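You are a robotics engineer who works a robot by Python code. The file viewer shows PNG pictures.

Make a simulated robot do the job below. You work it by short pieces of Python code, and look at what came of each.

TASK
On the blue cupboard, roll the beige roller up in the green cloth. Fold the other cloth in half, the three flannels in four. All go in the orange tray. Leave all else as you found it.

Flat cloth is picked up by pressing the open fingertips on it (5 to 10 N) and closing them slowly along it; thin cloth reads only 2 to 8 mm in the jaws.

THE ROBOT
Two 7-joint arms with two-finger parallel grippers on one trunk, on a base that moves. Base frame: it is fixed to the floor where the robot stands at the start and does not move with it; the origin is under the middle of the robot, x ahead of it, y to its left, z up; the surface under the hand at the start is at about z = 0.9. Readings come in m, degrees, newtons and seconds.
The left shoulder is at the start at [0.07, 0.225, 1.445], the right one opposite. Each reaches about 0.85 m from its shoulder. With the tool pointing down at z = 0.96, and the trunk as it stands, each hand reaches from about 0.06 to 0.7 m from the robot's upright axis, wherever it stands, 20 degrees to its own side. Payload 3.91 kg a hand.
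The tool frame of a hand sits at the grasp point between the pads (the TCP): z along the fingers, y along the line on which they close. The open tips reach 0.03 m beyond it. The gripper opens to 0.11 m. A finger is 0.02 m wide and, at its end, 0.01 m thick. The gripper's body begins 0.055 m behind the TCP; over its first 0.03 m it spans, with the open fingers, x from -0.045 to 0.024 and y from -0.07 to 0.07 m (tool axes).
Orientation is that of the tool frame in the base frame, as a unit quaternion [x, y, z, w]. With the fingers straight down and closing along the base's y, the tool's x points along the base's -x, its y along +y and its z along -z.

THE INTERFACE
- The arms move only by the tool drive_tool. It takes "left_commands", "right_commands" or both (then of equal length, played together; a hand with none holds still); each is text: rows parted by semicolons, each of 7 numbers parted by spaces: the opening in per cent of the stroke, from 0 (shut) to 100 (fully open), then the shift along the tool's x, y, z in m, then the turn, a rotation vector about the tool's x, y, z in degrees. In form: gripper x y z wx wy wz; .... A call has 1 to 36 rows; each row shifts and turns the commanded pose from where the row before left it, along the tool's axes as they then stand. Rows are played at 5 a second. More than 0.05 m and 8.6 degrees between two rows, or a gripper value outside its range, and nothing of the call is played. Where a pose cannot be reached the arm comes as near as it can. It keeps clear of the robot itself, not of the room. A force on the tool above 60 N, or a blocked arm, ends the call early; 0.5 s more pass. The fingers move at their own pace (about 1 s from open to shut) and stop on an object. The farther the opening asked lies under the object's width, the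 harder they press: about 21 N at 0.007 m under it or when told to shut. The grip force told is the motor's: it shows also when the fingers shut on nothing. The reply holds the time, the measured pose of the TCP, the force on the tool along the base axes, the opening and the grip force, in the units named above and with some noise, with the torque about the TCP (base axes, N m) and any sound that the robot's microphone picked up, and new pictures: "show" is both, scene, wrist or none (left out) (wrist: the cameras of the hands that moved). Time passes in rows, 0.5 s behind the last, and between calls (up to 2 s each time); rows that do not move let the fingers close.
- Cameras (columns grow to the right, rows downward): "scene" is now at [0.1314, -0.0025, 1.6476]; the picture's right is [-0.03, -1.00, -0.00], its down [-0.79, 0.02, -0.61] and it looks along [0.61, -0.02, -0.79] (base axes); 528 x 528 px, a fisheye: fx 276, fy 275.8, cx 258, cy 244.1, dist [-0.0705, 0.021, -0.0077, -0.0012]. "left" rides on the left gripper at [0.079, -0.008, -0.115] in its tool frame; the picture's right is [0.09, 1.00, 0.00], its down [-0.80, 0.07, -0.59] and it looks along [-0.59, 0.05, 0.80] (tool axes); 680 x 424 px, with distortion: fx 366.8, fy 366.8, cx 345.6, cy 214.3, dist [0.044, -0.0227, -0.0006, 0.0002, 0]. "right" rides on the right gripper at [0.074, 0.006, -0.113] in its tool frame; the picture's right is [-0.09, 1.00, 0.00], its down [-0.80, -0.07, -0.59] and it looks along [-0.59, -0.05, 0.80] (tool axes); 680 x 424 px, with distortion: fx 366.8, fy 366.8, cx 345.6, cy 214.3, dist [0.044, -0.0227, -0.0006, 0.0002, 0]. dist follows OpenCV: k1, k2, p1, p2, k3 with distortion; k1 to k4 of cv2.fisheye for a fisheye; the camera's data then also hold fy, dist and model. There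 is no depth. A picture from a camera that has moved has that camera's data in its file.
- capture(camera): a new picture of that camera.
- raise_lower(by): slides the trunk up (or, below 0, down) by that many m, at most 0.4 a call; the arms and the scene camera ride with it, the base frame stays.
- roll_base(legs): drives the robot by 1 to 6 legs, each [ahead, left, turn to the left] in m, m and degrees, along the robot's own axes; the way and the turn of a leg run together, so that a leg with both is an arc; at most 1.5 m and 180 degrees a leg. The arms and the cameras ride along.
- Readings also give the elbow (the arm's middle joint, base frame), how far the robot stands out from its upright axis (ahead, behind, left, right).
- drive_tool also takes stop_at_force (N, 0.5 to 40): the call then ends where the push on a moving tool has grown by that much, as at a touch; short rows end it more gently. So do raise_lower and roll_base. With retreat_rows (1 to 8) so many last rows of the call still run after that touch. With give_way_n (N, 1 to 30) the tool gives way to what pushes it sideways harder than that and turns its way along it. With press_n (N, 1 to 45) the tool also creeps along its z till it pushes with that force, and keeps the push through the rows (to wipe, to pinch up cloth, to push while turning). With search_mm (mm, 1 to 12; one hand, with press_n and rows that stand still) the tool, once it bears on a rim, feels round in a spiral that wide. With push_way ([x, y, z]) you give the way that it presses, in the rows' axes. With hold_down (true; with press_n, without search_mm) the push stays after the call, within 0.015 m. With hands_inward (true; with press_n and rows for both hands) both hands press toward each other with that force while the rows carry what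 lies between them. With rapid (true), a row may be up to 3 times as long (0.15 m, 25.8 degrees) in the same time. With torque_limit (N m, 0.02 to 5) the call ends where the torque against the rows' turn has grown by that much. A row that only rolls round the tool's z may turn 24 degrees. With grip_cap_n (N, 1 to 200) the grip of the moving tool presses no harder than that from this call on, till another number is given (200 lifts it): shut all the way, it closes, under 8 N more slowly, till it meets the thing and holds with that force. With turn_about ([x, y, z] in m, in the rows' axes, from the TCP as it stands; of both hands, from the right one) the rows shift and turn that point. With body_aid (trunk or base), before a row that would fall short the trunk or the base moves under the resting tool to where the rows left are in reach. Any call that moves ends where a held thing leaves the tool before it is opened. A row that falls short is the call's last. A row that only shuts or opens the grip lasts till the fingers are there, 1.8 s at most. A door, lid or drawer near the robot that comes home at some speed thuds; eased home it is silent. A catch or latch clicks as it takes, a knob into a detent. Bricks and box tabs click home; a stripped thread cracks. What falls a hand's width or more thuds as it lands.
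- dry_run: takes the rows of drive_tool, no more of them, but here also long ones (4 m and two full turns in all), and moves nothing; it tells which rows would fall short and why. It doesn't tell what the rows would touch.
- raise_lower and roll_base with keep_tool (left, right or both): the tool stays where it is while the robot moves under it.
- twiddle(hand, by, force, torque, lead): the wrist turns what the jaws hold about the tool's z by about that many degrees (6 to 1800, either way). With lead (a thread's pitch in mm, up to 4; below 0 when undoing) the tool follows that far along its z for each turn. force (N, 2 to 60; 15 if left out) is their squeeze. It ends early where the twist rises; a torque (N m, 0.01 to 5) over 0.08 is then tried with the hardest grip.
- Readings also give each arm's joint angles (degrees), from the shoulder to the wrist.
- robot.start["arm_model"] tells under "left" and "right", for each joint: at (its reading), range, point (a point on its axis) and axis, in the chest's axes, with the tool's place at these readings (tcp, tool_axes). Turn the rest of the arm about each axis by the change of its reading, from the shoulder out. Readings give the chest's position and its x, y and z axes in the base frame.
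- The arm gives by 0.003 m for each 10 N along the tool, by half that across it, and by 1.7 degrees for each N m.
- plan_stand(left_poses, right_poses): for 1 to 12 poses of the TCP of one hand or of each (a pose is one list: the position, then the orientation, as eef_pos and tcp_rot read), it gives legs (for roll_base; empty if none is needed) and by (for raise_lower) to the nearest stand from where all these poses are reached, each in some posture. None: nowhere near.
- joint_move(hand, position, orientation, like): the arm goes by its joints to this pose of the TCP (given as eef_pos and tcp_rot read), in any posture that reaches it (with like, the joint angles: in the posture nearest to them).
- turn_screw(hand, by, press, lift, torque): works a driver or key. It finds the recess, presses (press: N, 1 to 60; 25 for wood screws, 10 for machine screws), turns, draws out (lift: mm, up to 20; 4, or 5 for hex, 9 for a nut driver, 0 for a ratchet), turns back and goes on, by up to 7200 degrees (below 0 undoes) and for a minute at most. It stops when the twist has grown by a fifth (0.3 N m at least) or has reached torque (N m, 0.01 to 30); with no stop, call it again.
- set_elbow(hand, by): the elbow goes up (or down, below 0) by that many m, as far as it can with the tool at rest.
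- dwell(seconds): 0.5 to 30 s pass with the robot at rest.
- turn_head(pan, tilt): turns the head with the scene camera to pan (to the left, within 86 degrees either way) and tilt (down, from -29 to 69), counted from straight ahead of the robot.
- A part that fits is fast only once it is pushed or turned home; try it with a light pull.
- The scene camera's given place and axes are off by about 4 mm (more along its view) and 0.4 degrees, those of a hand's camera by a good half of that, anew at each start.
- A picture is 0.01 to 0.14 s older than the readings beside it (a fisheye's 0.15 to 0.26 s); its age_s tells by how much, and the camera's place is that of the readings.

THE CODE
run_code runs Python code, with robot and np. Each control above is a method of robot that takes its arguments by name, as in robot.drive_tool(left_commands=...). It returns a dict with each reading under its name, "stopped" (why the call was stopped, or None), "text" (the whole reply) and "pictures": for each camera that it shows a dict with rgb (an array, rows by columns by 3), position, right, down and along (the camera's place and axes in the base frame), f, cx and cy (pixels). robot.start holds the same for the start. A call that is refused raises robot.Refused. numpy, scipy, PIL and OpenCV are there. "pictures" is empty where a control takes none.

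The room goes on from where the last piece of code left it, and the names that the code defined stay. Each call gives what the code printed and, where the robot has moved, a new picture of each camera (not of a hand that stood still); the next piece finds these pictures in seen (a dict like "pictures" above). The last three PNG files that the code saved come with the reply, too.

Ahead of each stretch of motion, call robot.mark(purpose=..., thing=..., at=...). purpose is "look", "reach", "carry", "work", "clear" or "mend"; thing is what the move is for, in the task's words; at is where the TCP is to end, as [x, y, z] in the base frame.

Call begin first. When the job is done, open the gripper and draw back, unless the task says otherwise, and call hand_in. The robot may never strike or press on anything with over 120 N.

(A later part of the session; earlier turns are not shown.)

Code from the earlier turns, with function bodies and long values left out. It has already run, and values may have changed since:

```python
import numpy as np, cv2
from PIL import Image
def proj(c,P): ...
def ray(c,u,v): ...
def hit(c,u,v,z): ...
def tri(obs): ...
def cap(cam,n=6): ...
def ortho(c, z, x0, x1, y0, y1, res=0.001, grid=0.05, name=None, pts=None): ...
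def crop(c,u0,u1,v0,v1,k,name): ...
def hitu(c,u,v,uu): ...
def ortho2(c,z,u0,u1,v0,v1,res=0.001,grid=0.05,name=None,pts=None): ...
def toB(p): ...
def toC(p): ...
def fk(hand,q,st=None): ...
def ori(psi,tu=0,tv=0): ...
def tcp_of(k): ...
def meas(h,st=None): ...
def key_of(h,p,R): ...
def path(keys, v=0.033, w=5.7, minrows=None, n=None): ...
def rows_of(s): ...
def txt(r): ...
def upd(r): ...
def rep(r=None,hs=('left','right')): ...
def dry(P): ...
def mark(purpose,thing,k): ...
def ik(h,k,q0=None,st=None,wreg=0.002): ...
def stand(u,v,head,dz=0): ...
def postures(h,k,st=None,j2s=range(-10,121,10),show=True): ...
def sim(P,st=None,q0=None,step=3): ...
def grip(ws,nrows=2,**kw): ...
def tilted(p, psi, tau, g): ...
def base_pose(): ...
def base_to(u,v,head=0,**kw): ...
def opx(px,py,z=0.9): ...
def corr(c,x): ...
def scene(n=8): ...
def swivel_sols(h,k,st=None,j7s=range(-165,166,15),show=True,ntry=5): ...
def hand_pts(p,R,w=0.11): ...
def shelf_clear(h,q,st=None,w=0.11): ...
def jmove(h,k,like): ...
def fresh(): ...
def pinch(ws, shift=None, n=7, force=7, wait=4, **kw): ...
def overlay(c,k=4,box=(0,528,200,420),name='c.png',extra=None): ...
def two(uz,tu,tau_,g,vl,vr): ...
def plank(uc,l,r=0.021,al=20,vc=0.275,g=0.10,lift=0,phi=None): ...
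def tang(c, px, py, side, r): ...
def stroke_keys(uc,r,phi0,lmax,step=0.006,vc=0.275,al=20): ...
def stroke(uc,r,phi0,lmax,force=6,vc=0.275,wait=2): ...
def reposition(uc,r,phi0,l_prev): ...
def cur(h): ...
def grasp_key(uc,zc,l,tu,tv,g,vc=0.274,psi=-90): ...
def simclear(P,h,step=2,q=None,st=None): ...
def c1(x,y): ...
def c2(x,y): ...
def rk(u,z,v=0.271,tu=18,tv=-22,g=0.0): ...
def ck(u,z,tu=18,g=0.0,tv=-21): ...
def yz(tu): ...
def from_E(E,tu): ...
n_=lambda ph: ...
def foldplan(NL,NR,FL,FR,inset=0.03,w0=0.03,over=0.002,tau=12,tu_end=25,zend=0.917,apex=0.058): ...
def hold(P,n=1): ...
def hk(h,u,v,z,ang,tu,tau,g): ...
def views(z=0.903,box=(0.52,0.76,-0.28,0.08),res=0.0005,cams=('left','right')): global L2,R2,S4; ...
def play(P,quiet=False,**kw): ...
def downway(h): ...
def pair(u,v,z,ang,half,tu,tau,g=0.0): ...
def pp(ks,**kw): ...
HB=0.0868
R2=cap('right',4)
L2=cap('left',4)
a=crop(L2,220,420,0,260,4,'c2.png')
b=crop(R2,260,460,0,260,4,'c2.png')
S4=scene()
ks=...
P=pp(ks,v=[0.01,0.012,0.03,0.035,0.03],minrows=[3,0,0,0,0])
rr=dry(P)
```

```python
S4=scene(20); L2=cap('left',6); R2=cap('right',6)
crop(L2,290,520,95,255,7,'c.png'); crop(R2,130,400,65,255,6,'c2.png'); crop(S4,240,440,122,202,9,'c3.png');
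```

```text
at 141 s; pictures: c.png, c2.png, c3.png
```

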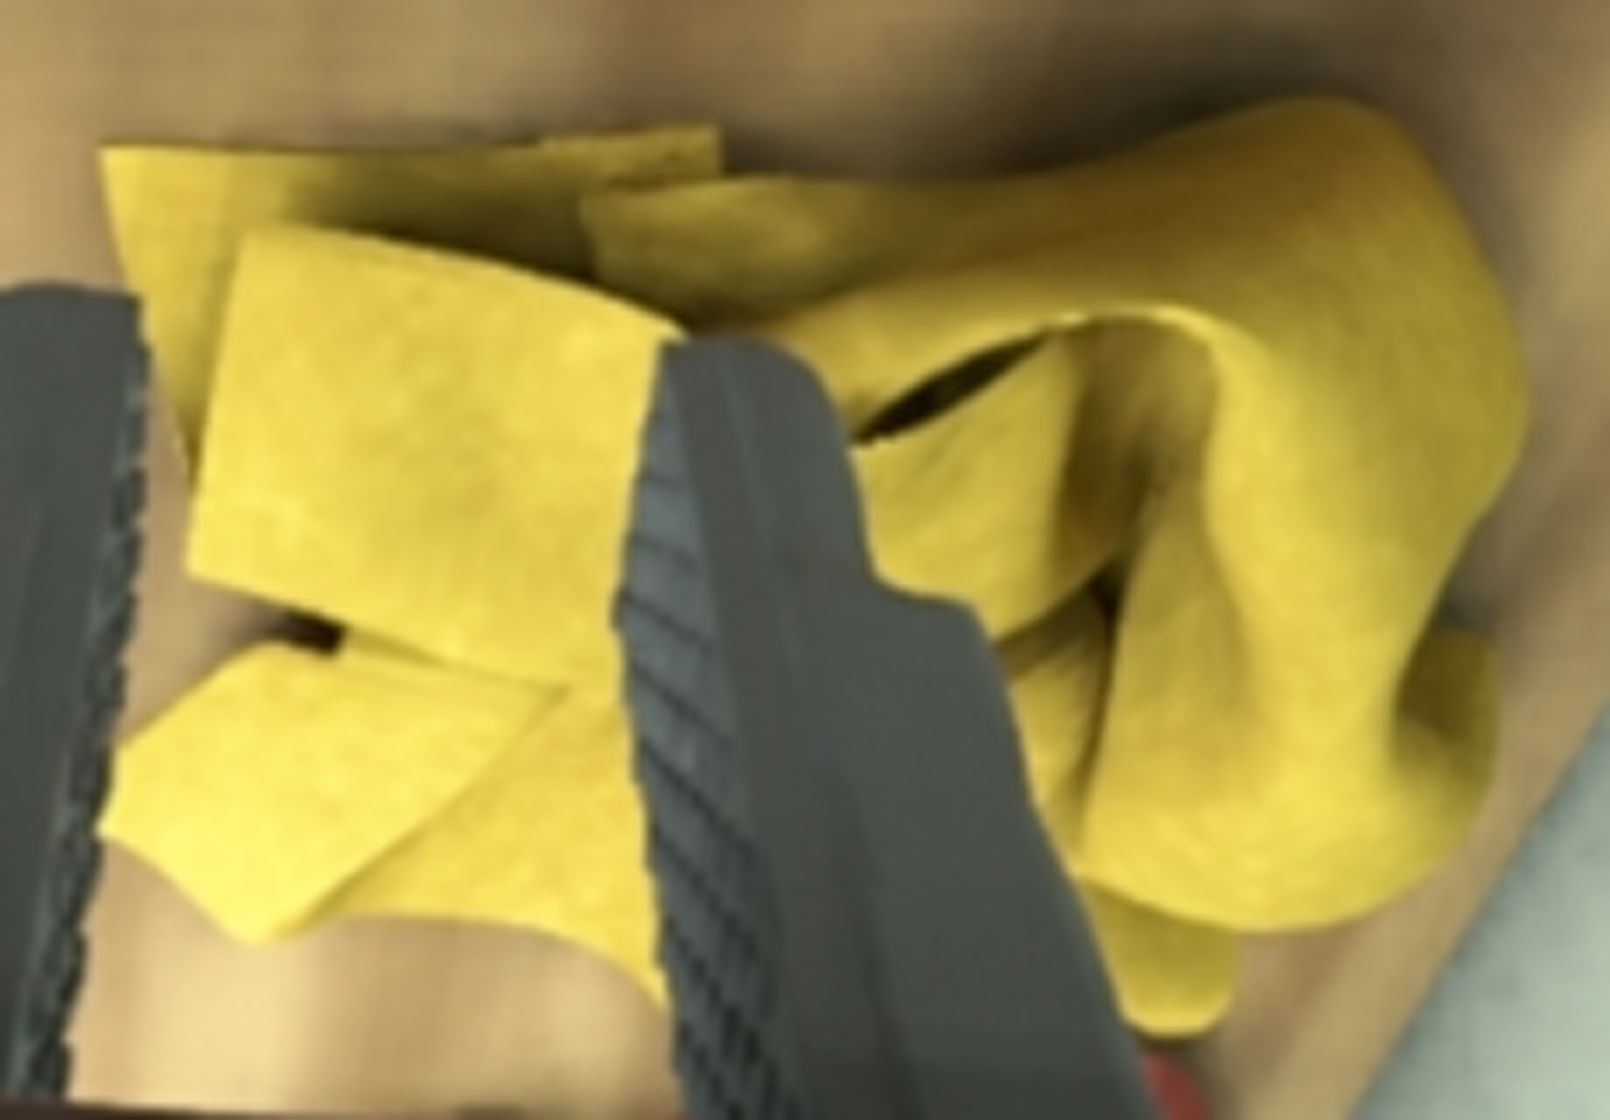

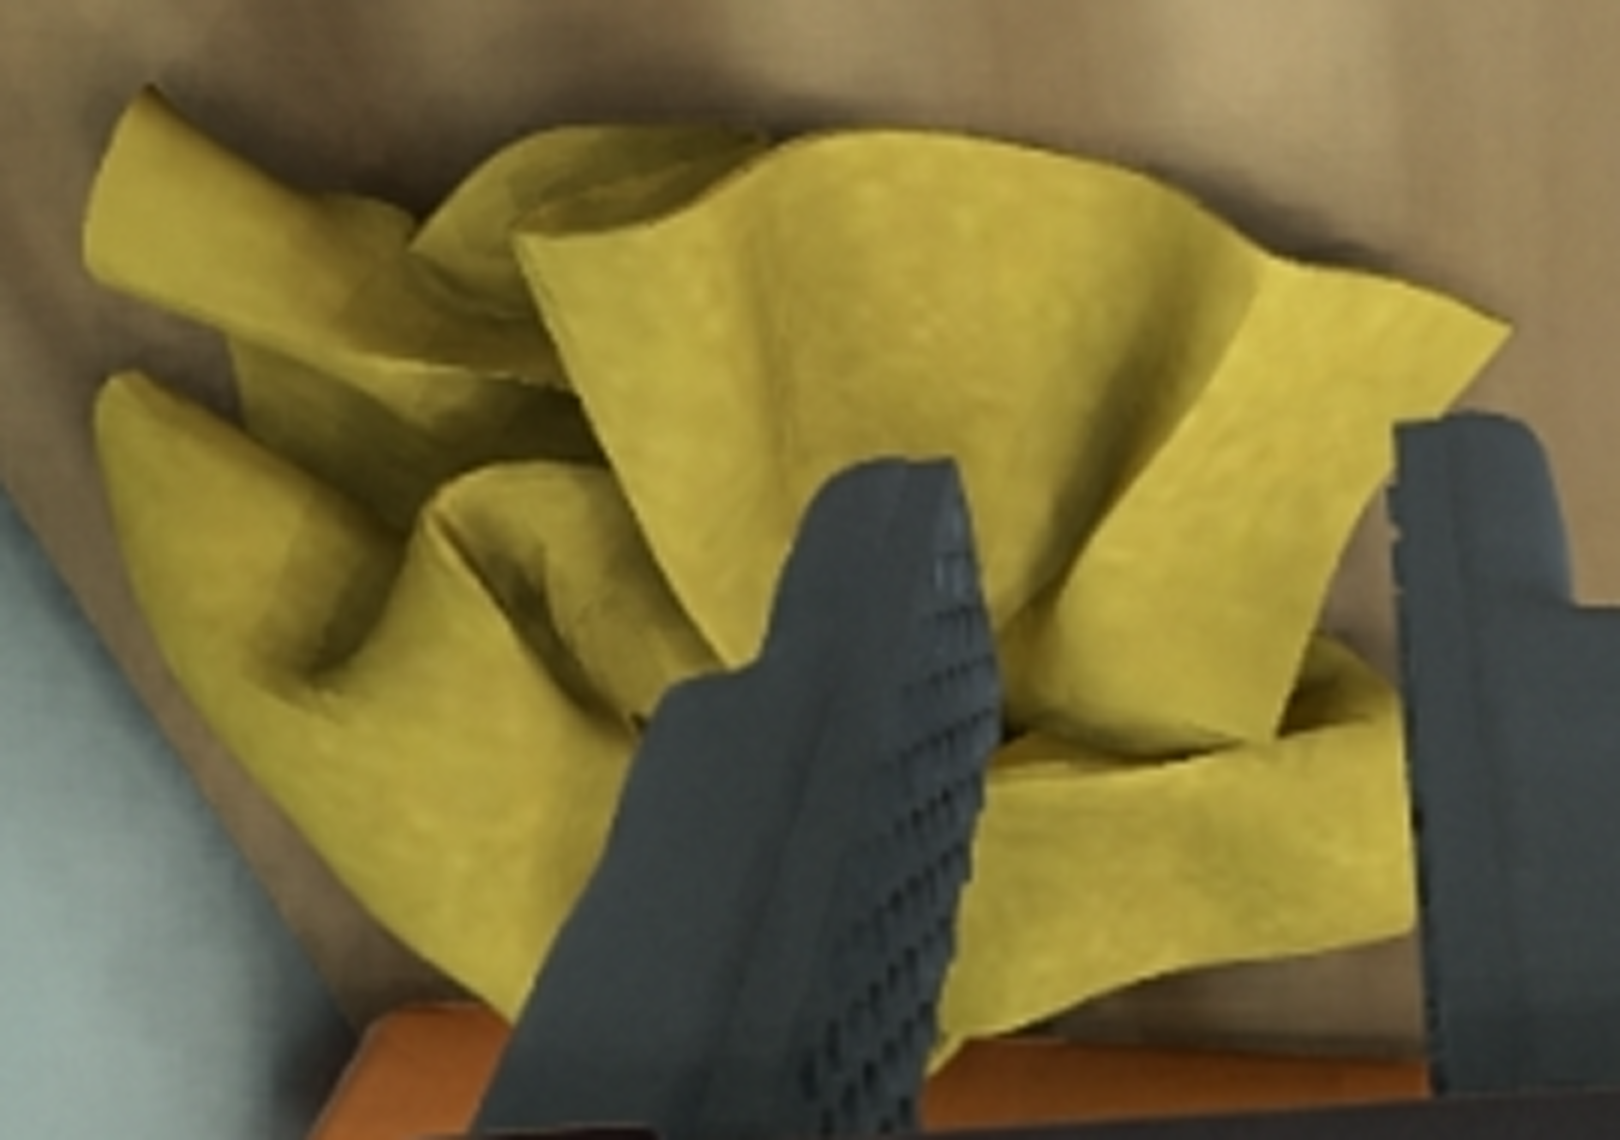

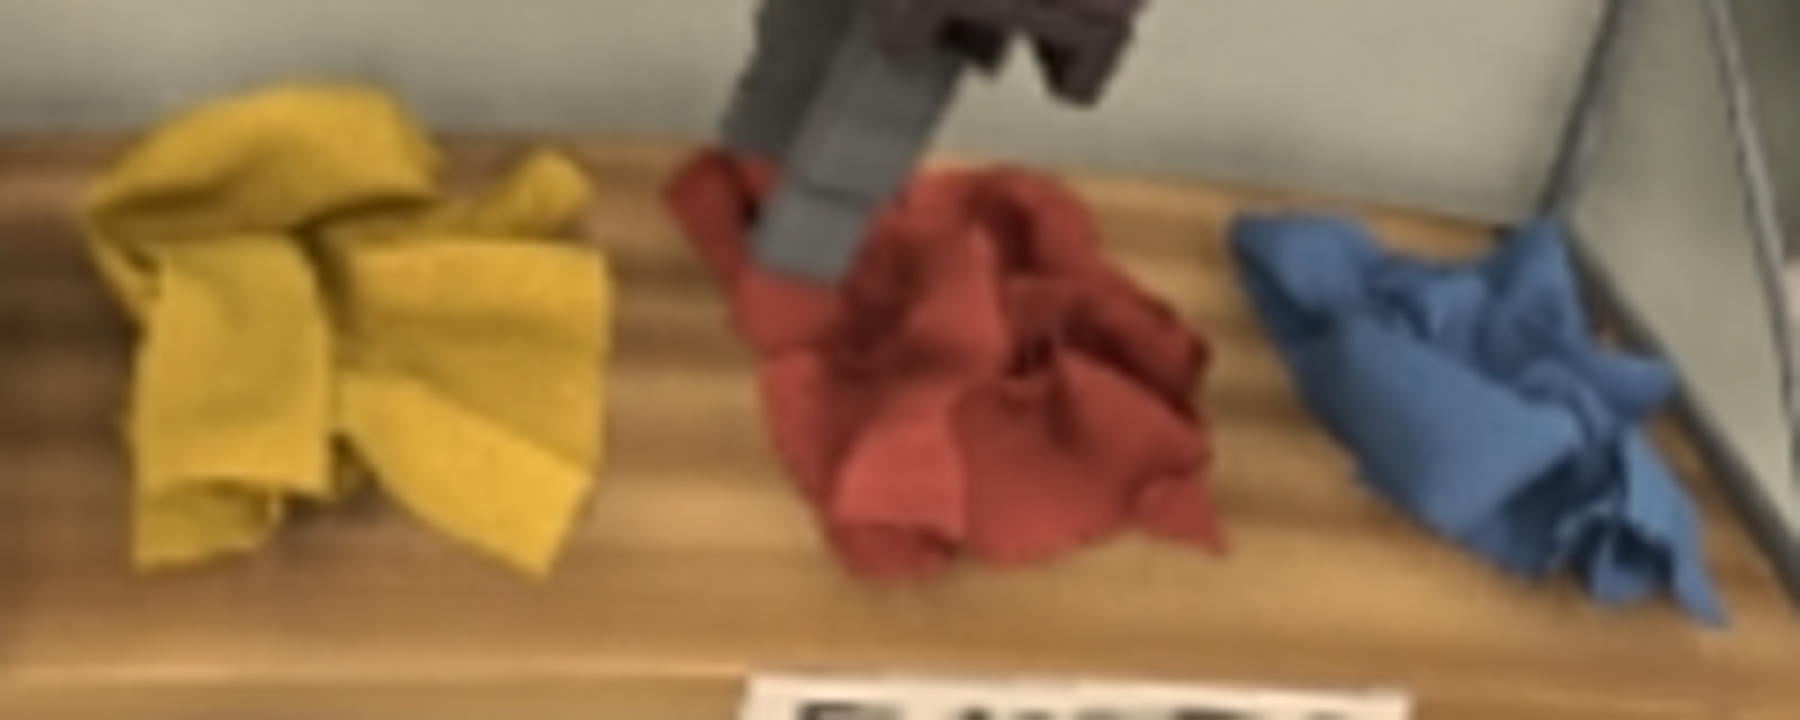

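```python
def cL(x,y): return (L2,290+x/7-.5,95+y/7-.5)
def cR(x,y): return (R2,130+x/6-.5,65+y/6-.5)
def cS(x,y): return (S4,240+x/9-.5,122+y/9-.5)
for nm,o in [('FL',[cL(100,147),cS(137,574)]),('FR',[cL(100,828),cR(1513,325),cS(547,578)]),('FR fold',[cL(255,945),cR(1268,258),cS(592,470)]),('pleat l',[cL(245,232),cS(152,482)]),('pleat r',[cL(187,573),cS(330,497)]),('valley',[cL(258,645),cR(1278,738),cS(345,430)]),('far r fold',[cR(516,234),cS(605,248)])]:
    P_,e=tri(o); print(nm,toC(P_),e)
print(toC(hit(*cL(100,147),1.264)),toC(hit(*cL(195,470),1.264)),toC(hit(*cL(500,147),1.264)))
```

```text
FL [0.6255 0.0275 1.2657] [array([0.8, 1.8]), array([-0.5,  0.4])]
FR [ 0.6243 -0.0667  1.2693] [array([-2.4,  0.1]), array([ 0.2, -4.6]), array([-1.3, -1.3])]
FR fold [ 0.6475 -0.0806  1.2805] [array([2. , 1.7]), array([ 3.2, -2.6]), array([-1., -0.])]
pleat l [0.6395 0.025  1.2803] [array([2.1, 4.6]), array([-1.2,  1.1])]
pleat r [ 0.635  -0.0175  1.2799] [array([1.1, 2.1]), array([-0.6,  0.6])]
valley [ 0.6471 -0.0202  1.2914] [array([8.1, 4. ]), array([ 7.9, -2.2]), array([-1.2,  0.4])]
far r fold [ 0.7223 -0.0953  1.2995] [array([ 2.2, -3.2]), array([-0.5, -0.9])]
[0.625  0.0278 1.264 ] [ 0.6366 -0.0138  1.264 ] [0.6665 0.028  1.264 ]
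at 141 s; pictures: none, as the robot has not moved
```

```python
ZS=1.263
def corner_key(h,tip,bis_deg,z,w0=0.026,cover=0.007,tau=10,psi_near=None):
    b=np.array([np.cos(np.radians(bis_deg)),np.sin(np.radians(bis_deg))]); p=np.array(tip)+(cover+w0/2)*b
    psi=bis_deg+(90 if h=='right' else -90)
    return tilted([p[0],p[1],z],psi,tau,w0)
kc=corner_key('right',(0.624,-0.0655),13,ZS+0.008)
P=path({'right':[np.array(kc)+[0,0,0.035,0,0,0,0],kc]},v=[0.03,0.012]); rr=dry(P)
mark('reach','yellow flannel',kc)
if 'every row' in rr['text']: r=play(P)
```

```text
6 rows: every row is in reach
right tip [  0.6443  -0.0614   1.2727 102.7152  -1.8757   9.6602] w 0.026 gf 0.0 F [ 1.3 -2.9 -0.1] q [120.3, 15.4, -123.0, 67.8, -71.4, 43.3, 39.6] elb [ 0.381 -0.25   1.583]
t 143.0 stopped: None
  > right joints allow a turn about the tool's z of: [140.0, -230.0]
  > stops so far: 1, the hardest at 84 N
at 143 s; pictures: scene, right
```

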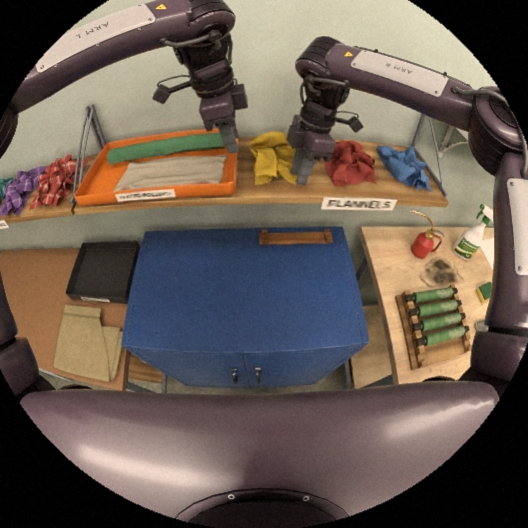

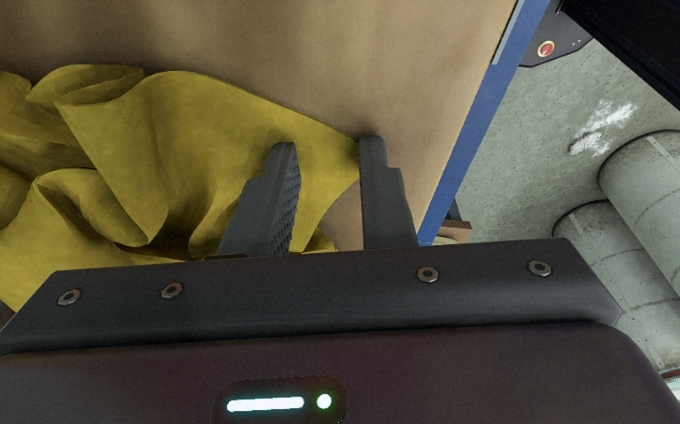

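```python
r=pinch(('right',),None,n=5,wait=4)
```

```text
right tip [  0.645   -0.0602   1.2726 102.5551  -1.7006   9.6721] w 0.0024 gf 20.5 F [ 2.6 -3.1  6.6] q [120.0, 15.1, -122.8, 67.3, -71.4, 43.2, 39.5] elb [ 0.382 -0.248  1.582]
t 146.7 stopped: None
  > right joints allow a turn about the tool's z of: [140.0, -230.0]
  > stops so far: 1, the hardest at 84 N
at 147 s; pictures: scene, right
```

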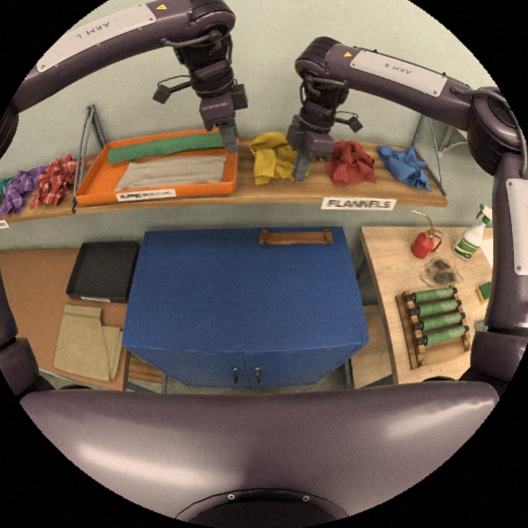

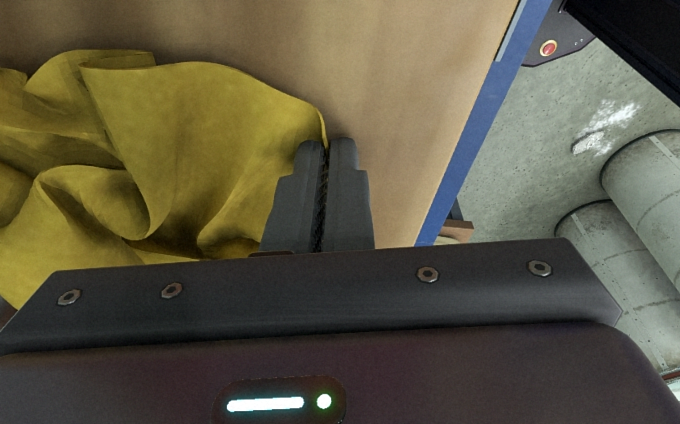

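```python
ZS=1.2695
kr=[[0.635,-0.07,1.295,100,0,14,0],[0.605,-0.12,1.33,95,3,22,0],[0.59,-0.155,1.34,90,5,27,0]]
kl=[[0.635,0.06,1.36,-100,8,-9,0.028],[0.632,0.04,1.34,-120,3,-5,0.026],[0.632,0.03,1.325,-133,0,-2,0.026]]
P=path({'left':kl,'right':kr},v=0.02); rr=dry(P)
mark('work','yellow flannel',kr[-1])
if 'every row' in rr['text']: r=play(P)
views(1.271,(0.55,0.80,-0.18,0.10),0.0004)
```

```text
8 rows: every row is in reach
left tip [   0.633     0.0284    1.3255 -133.0301   -0.11     -1.7417] w 0.0264 gf 0.1 F [-1.  -0.8 -0.3] q [129.5, -8.7, -133.8, 58.2, -66.2, 59.2, 21.8] elb [0.358 0.203 1.622]
right tip [ 0.5891 -0.158   1.3382 90.205   4.4839 26.8205] w 0.0024 gf 20.9 F [ 1.9 -2.  -4.1] q [127.5, 50.7, -113.7, 91.8, -71.3, 40.0, 47.9] elb [ 0.288 -0.407  1.563]
t 148.8 stopped: None
  > left joints allow a turn about the tool's z of: [210.0, -160.0]
  > right joints allow a turn about the tool's z of: [130.0, -230.0]
  > stops so far: 1, the hardest at 84 N
at 151 s; pictures: scene, right, left, o1.png
```

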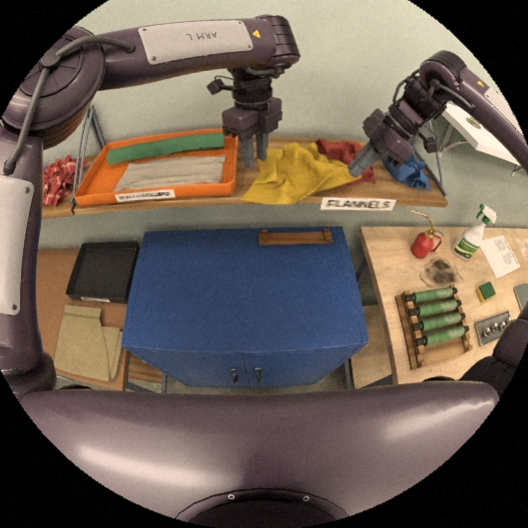

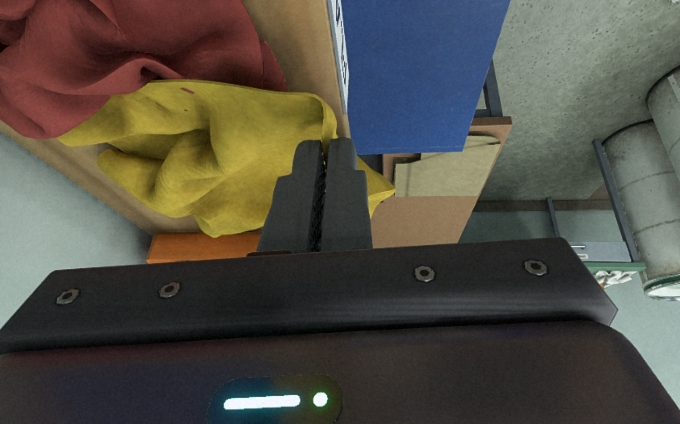

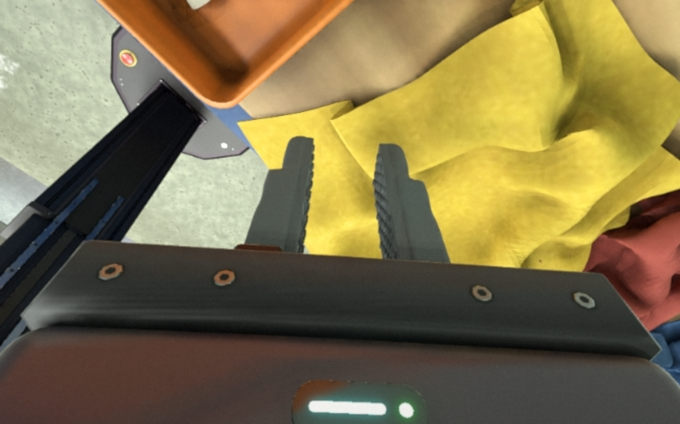

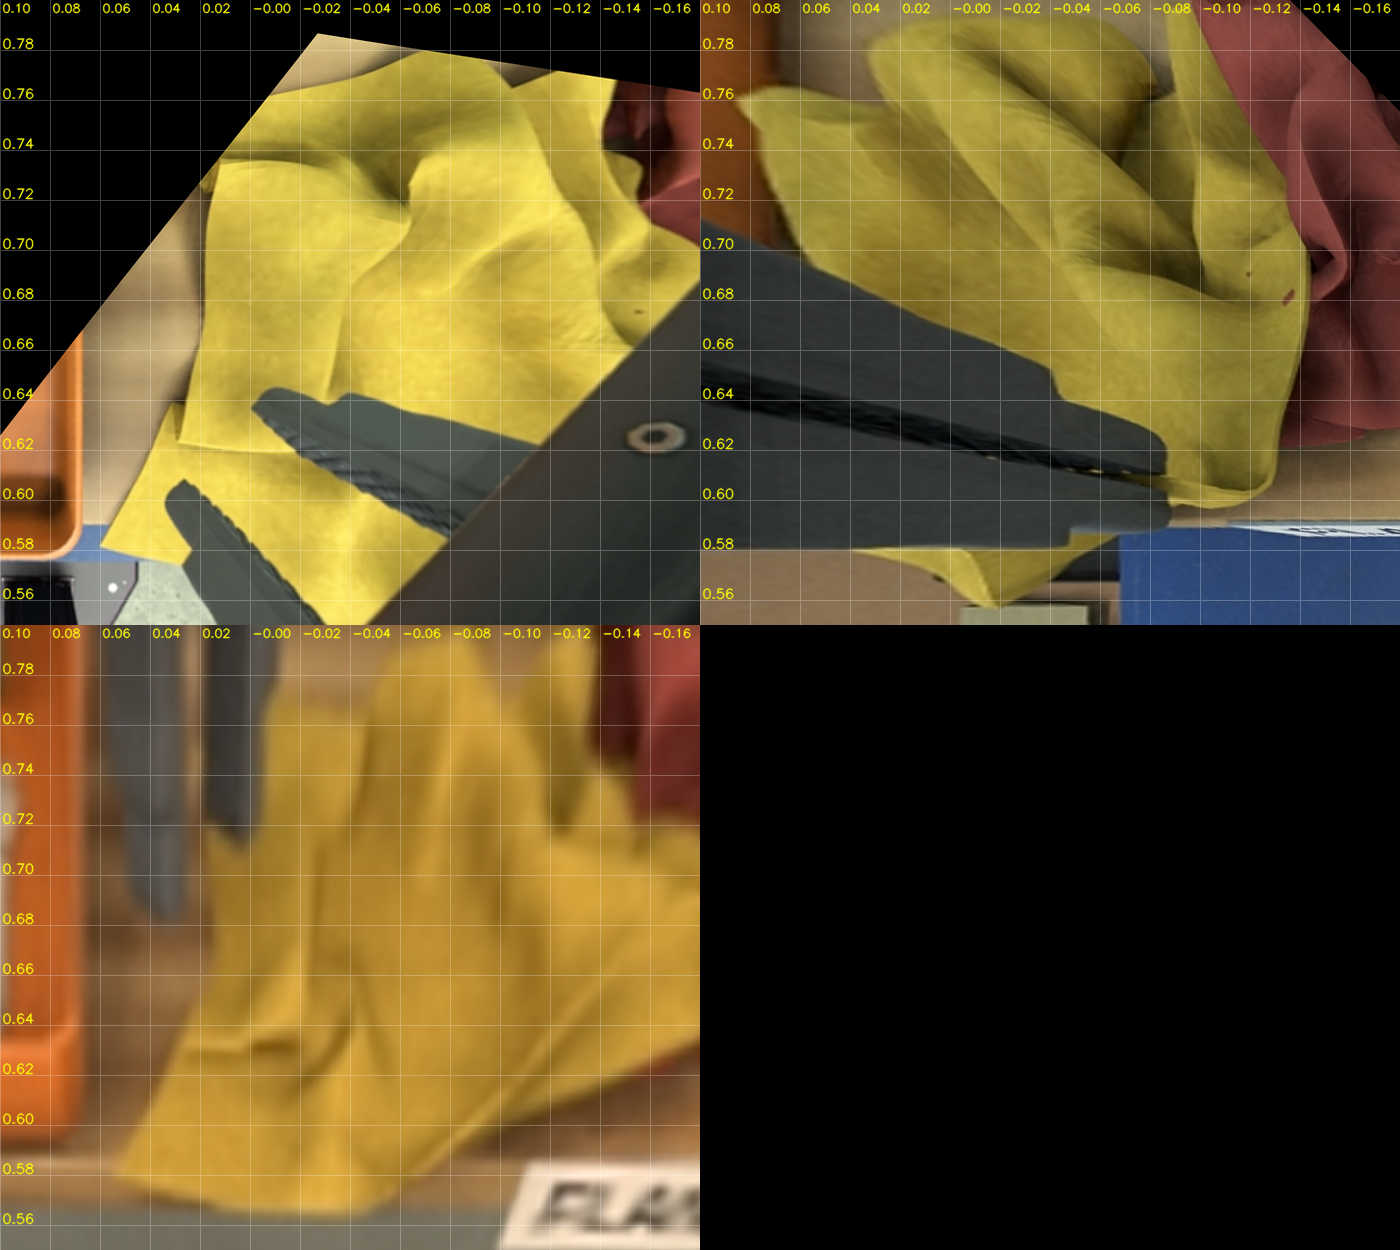

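```python
kc=tilted([0.5995,0.031,ZS+0.007],-172,-8,0.026)
print(kc)
P=path({'left':[np.array(kc)+[0.002,-0.002,0.022,6,0,0,0],kc]},v=[0.025,0.01]); rr=dry(P)
mark('reach','yellow flannel',kc)
if 'every row' in rr['text']: r=play(P)
```

```text
[0.5995, 0.031, 1.2765, -172, np.float64(7.922144549932563), np.float64(1.1133848076805226), 0.026]
9 rows: every row is in reach
left tip [   0.5997    0.0311    1.2759 -172.2386    7.8023    0.9153] w 0.0264 gf 0.1 F [-2.3  0.8  1.4] q [135.0, -2.2, -131.7, 83.6, -51.7, 41.1, 3.6] elb [0.343 0.238 1.646]
t 155.3 stopped: None
  > left joints allow a turn about the tool's z of: [190.0, -180.0]
  > stops so far: 1, the hardest at 84 N
at 155 s; pictures: scene, left
```

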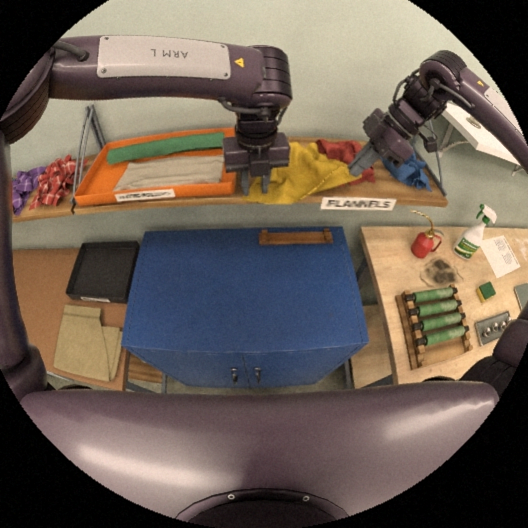

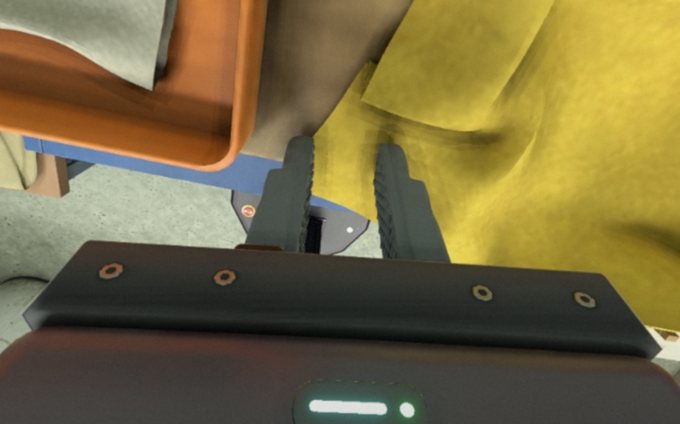

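```python
r=pinch(('left',),None,n=5,wait=3)
```

```text
left tip [   0.6002    0.031     1.2726 -172.1248    7.8003    0.9229] w 0.0 gf 16.7 F [-2.3  0.8  6.5] q [134.3, -2.4, -131.8, 83.0, -51.7, 40.9, 3.5] elb [0.346 0.236 1.644]
t 160.9 stopped: None
  > left joints allow a turn about the tool's z of: [190.0, -180.0]
  > stops so far: 1, the hardest at 84 N
at 161 s; pictures: scene, left
```

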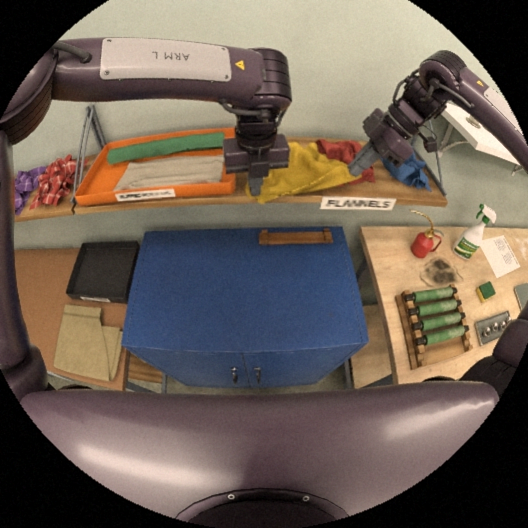

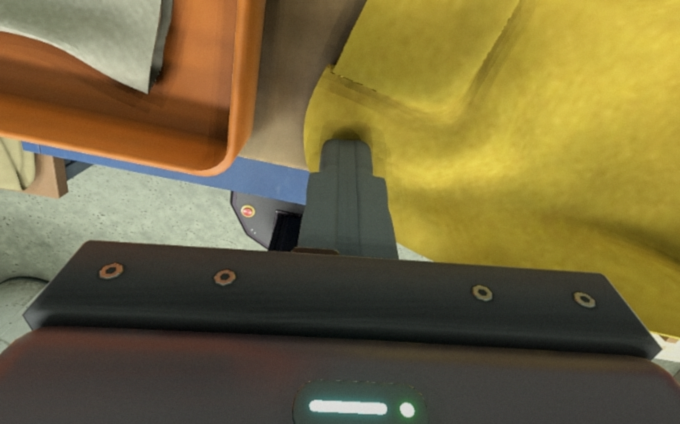

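```python
k=cur('left')
mark('mend','yellow flannel',k+[0.004,0,0.035,0,0,0,0])
r=play(path({'left':[k+[0.002,0,0.016,0,0,0,0.004],k+[0.012,0.002,0.04,8,0,0,0.03]]},v=0.014))
views(1.271,(0.52,0.76,-0.18,0.10),0.0004)
```

```text
left tip [   0.6118    0.0335    1.309  -164.2119    7.8583    1.0083] w 0.0299 gf 0.1 F [-1.7 -4.1  0.9] q [136.2, -2.9, -131.2, 78.2, -55.9, 45.5, 6.5] elb [0.339 0.233 1.651]
t 162.4 stopped: None
  > left joints allow a turn about the tool's z of: [190.0, -180.0]
  > stops so far: 1, the hardest at 84 N
at 164 s; pictures: scene, left, o1.png
```

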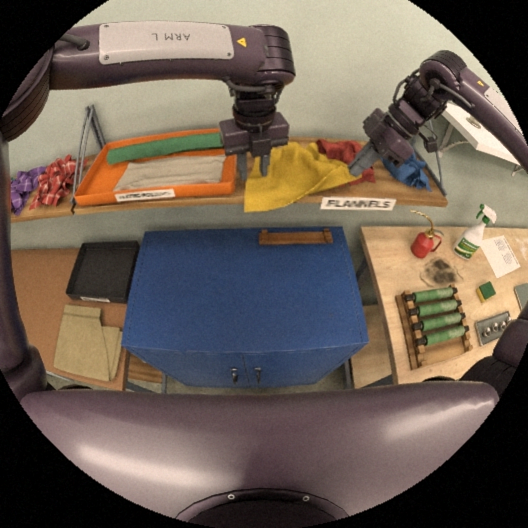

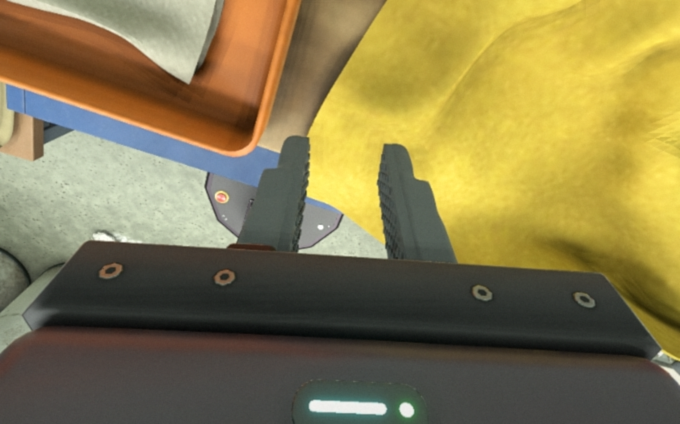

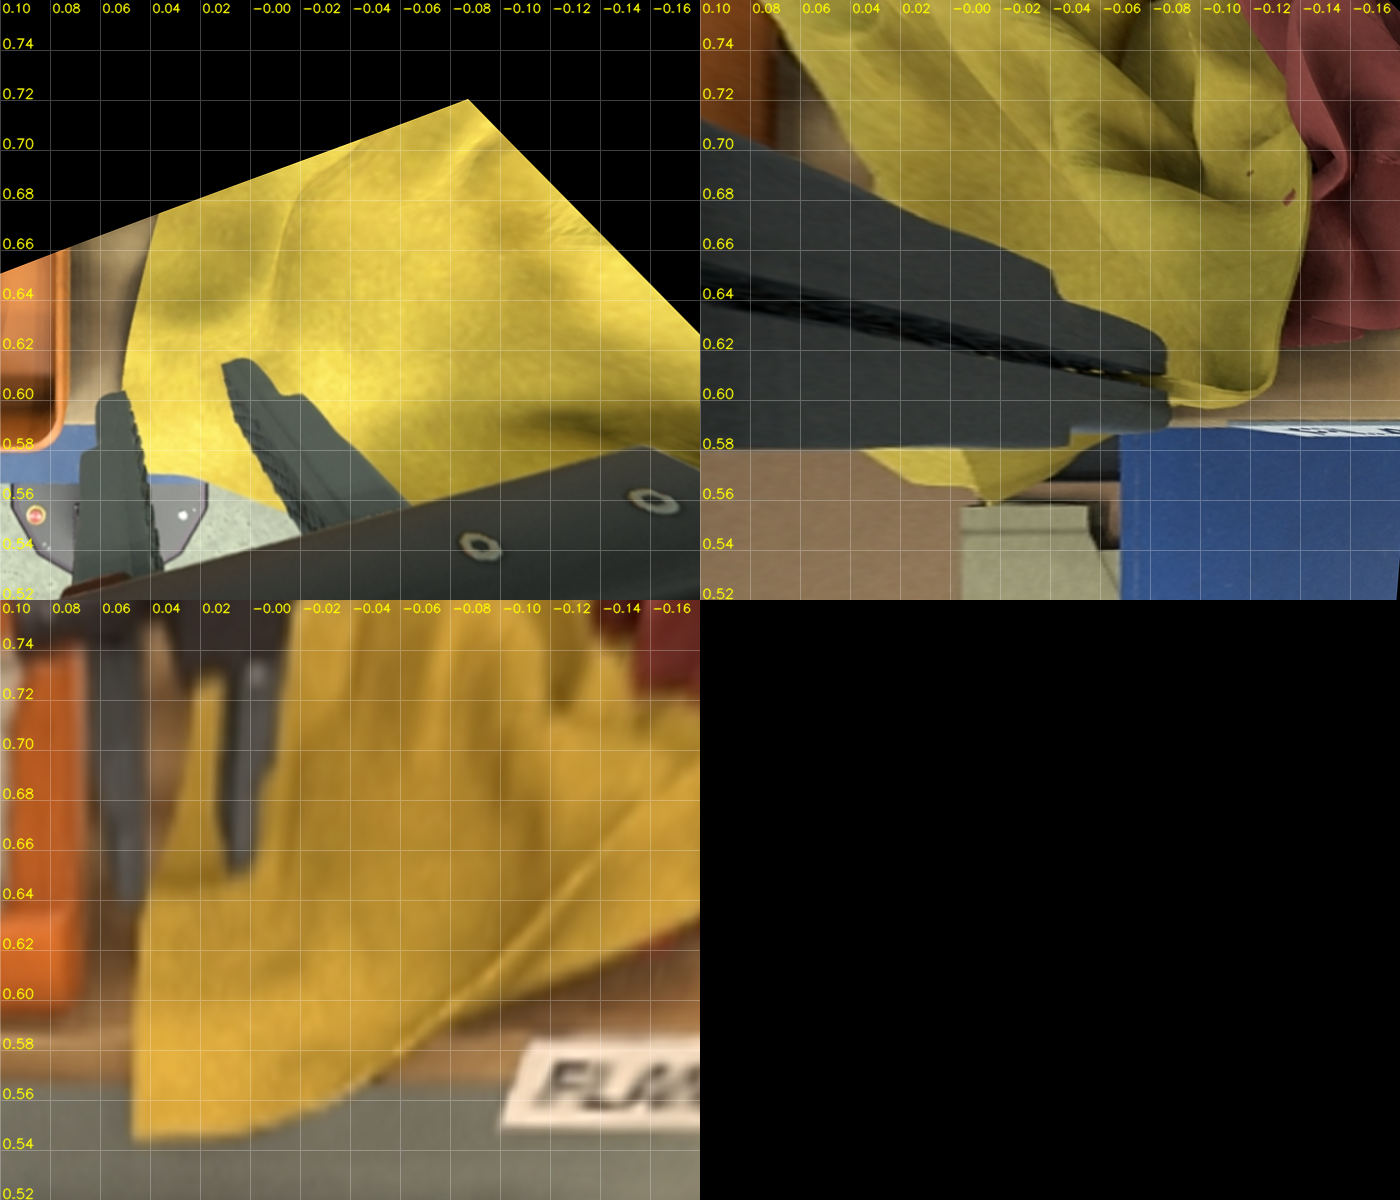

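```python
def level(p,az,tilt,g,h='left'):
    a=np.radians(az); return [*p,az+(-90 if h=='left' else 90),tilt*np.cos(a),tilt*np.sin(a),g]
kT=level([0.578,0.037,1.265],-30,72,0.07)
kpre=level([0.535,0.062,1.27],-30,72,0.07)
P=path({'left':[[0.565,0.05,1.325,-145,30,-14,0.05],kpre,kT]},v=[0.03,0.03,0.015]); dry(P); simclear(P,'left',2)
```

```text
18 rows: every row is in reach
[   0.612    0.033    1.309 -164.212    7.858    1.008] [ 136.   -4. -132.   77.  -56.   46.    6.] 0.0 j5 [0.52 0.02 1.57] elb [0.34 0.23 1.65] clr 0.044 low 1.307 far 0.699
[   0.598    0.038    1.314 -159.206   13.538   -2.84 ] [ 138.    5. -127.   89.  -54.   35.   16.] 0.0 j5 [0.49 0.05 1.58] elb [0.33 0.27 1.66] clr 0.047 low 1.309 far 0.671
[   0.58     0.045    1.321 -152.074   21.667   -8.349] [ 140.   16. -123.  104.  -51.   21.   28.] 0.0 j5 [0.45 0.09 1.58] elb [0.32 0.33 1.66] clr 0.054 low 1.309 far 0.63
[   0.565    0.05     1.325 -145.083   29.9    -13.932] [ 141.   24. -121.  116.  -48.    8.   39.] 0.0 j5 [0.41 0.12 1.57] elb [0.31 0.37 1.66] clr 0.06 low 1.306 far 0.591
[   0.555    0.054    1.318 -138.014   38.769  -19.958] [ 140.   31. -122.  127.  -44.   -9.   47.] 0.0 j5 [0.38 0.15 1.54] elb [0.3  0.4  1.64] clr 0.058 low 1.291 far 0.578
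[   0.546    0.058    1.302 -130.259   48.814  -26.788] [ 135.   37. -126.  135.  -36.  -30.   50.] 0.0 j5 [0.36 0.18 1.49] elb [0.31 0.43 1.61] clr 0.057 low 1.267 far 0.568
[   0.539    0.06     1.284 -123.69    57.455  -32.667] [ 128.   42. -136.  140.  -11.  -48.   34.] 0.0 j5 [0.36 0.21 1.43] elb [0.32 0.45 1.58] clr 0.062 low 1.244 far 0.558
[   0.535    0.062    1.272 -120.18    62.113  -35.836] [ 121.   42. -147.  139.   22.  -53.    9.] 0.0 j5 [0.35 0.24 1.36] elb [0.33 0.45 1.55] clr 0.065 low 1.229 far 0.552
[   0.55     0.053    1.267 -120.      62.354  -36.   ] [ 118.   40. -144.  136.   20.  -52.   11.] 0.0 j5 [0.36 0.23 1.36] elb [0.34 0.45 1.54] clr 0.052 low 1.224 far 0.567
[   0.578    0.037    1.265 -120.      62.354  -36.   ] [ 116.   37. -139.  130.   13.  -51.   18.] 0.0 j5 [0.39 0.21 1.36] elb [0.35 0.43 1.54] clr 0.03 low 1.222 far 0.595
at 167 s; pictures: scene
```

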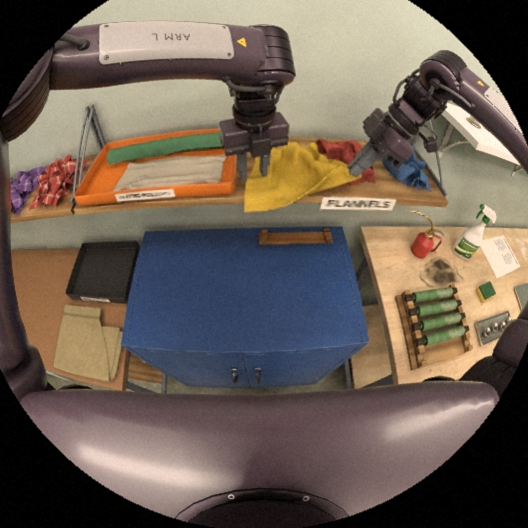

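```python
P=path({'left':[[0.565,0.05,1.325,-145,30,-14,0.05],kpre]},v=0.03)
mark('reach','yellow flannel',kT)
r=play(P)
L2=cap('left',3); S4=scene()
def draw_key(c,k,name='c.png',box=None,sc=2):
    im=cv2.resize(c['rgb'],None,fx=sc,fy=sc,interpolation=cv2.INTER_CUBIC); p,R=tcp_of(k)
    for w,col in((k[6],(255,0,255)),(0,(0,255,255))):
        for s in(-1,1):
            q=[p+R@np.array([x,s*w/2,z]) for x,z in((-.01,0),(-.01,.03),(.01,.03),(.01,0))]
            uv=(proj(c,np.array([toB(x) for x in q]))+.5)*sc; cv2.polylines(im,[uv.round().astype(np.int32)],False,col,1,cv2.LINE_AA)
    if box: im=im[box[2]*sc:box[3]*sc,box[0]*sc:box[1]*sc]
    Image.fromarray(im).save(name)
draw_key(L2,kT); draw_key(S4,kT,'c2.png',(190,330,150,250),10)
```

```text
left tip [   0.5354    0.0621    1.2695 -119.8316   62.2791  -35.6683] w 0.0729 gf 0.0 F [-1.8 -1.2 -2.8] q [108.6, 50.4, -136.0, 140.0, 20.1, -52.6, -1.8] elb [0.319 0.486 1.495]
t 170.5 stopped: None
  > left joints allow a turn about the tool's z of: [180.0, -190.0]
  > stops so far: 1, the hardest at 84 N
at 172 s; pictures: scene, left, c.png, c2.png
```

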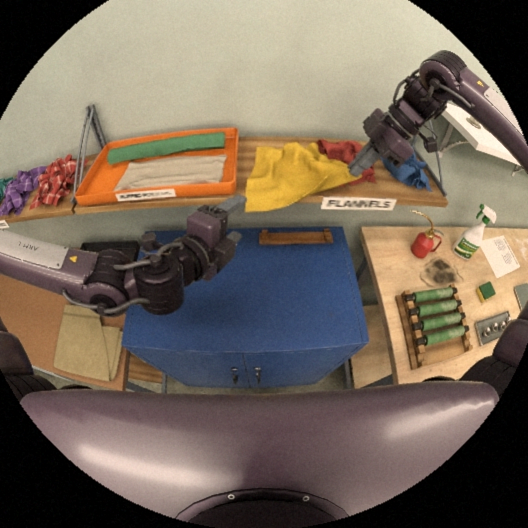

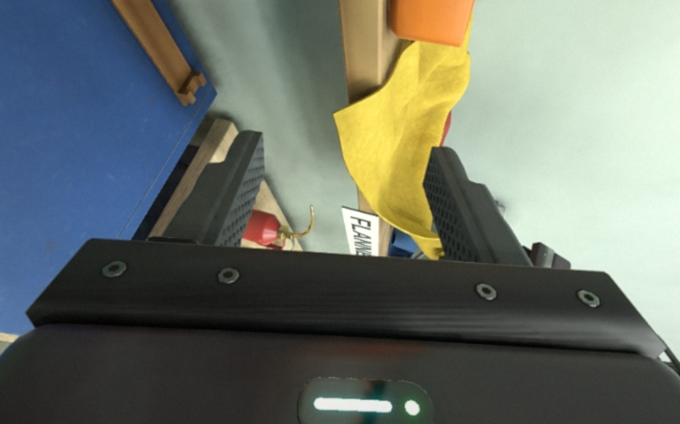

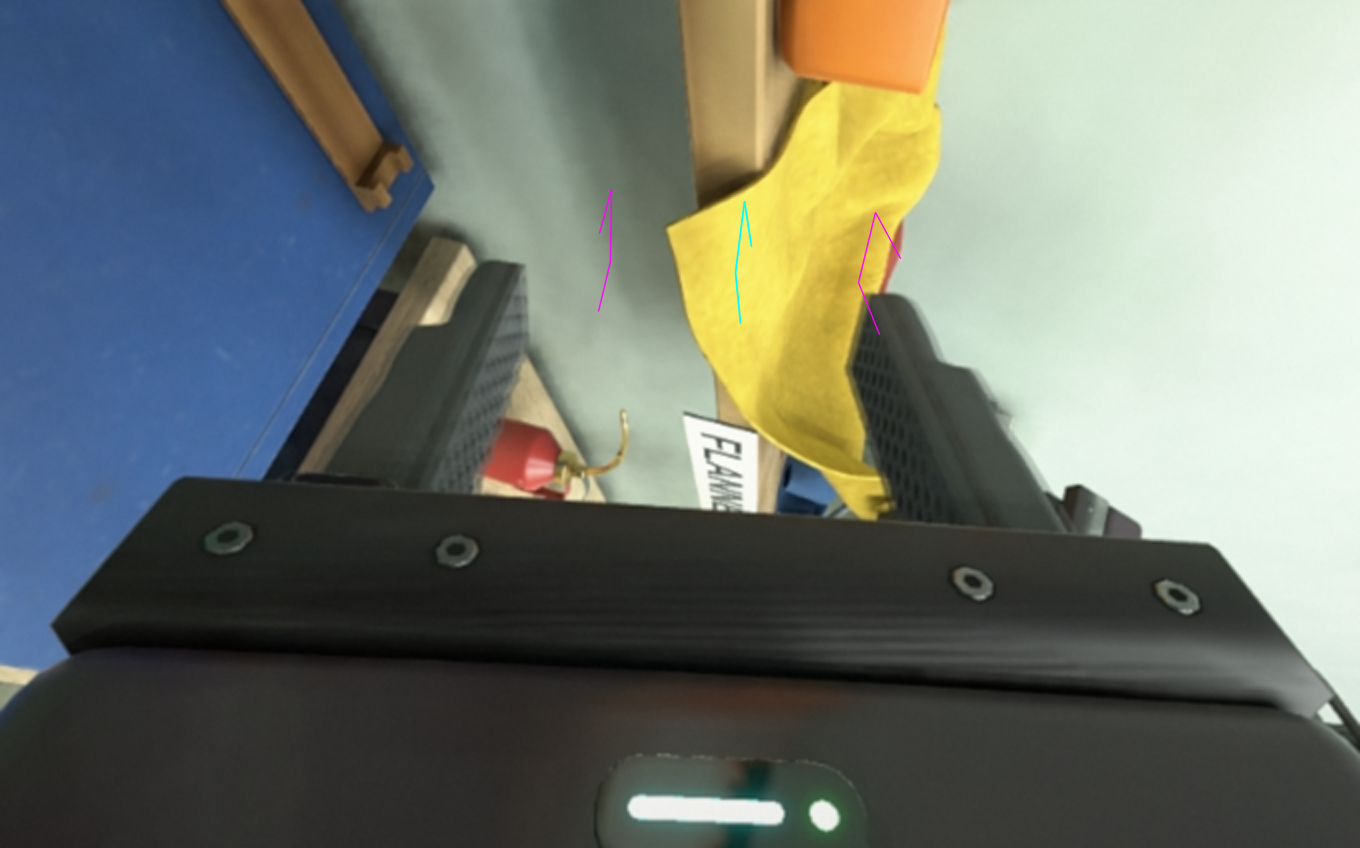

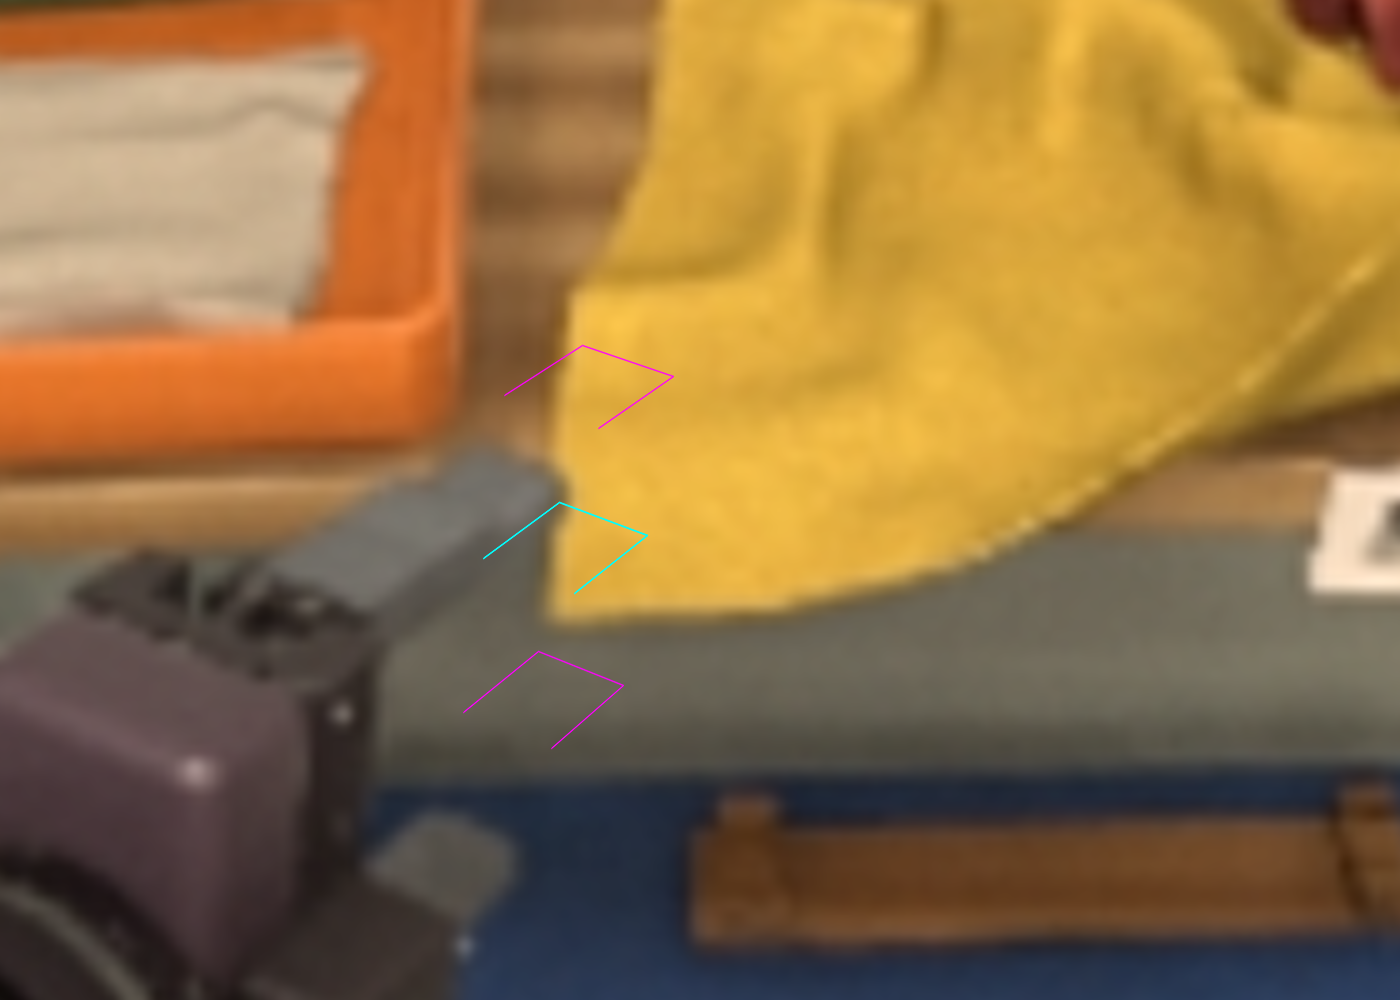

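```python
P_,e=tri([(L2,667/2-.5,227/2-.5),(S4,190+548/10-.5,150+625/10-.5)]); c_=toC(P_); print(c_,e)
kT=level([0.579,0.038,1.262],-30,72,0.07)
r=play(path({'left':[kT]},v=0.014))
if not r['stopped']: r=grip({'left':0.0},1)
```

```text
[0.5664 0.0487 1.2485] [array([-1.7,  1.2]), array([-0.2, -0.5])]
left tip [   0.5793    0.0378    1.2627 -119.829    62.9074  -35.9911] w 0.07 gf 0.0 F [-5.1 -1.8 -1.1] q [99.3, 46.7, -123.6, 130.6, 12.2, -50.7, 2.1] elb [0.34  0.47  1.468]
t 175.4 stopped: None
  > left joints allow a turn about the tool's z of: [200.0, -260.0]
  > stops so far: 1, the hardest at 84 N
left tip [   0.5784    0.0384    1.2628 -119.7907   62.5822  -35.8532] w 0.002 gf 20.6 F [-3.2 -2.1 -2.8] q [99.3, 46.9, -123.2, 130.8, 11.2, -50.8, 2.7] elb [0.339 0.471 1.468]
t 176.8 stopped: None
  > left joints allow a turn about the tool's z of: [200.0, -260.0]
  > stops so far: 1, the hardest at 84 N
at 177 s; pictures: scene, left
```

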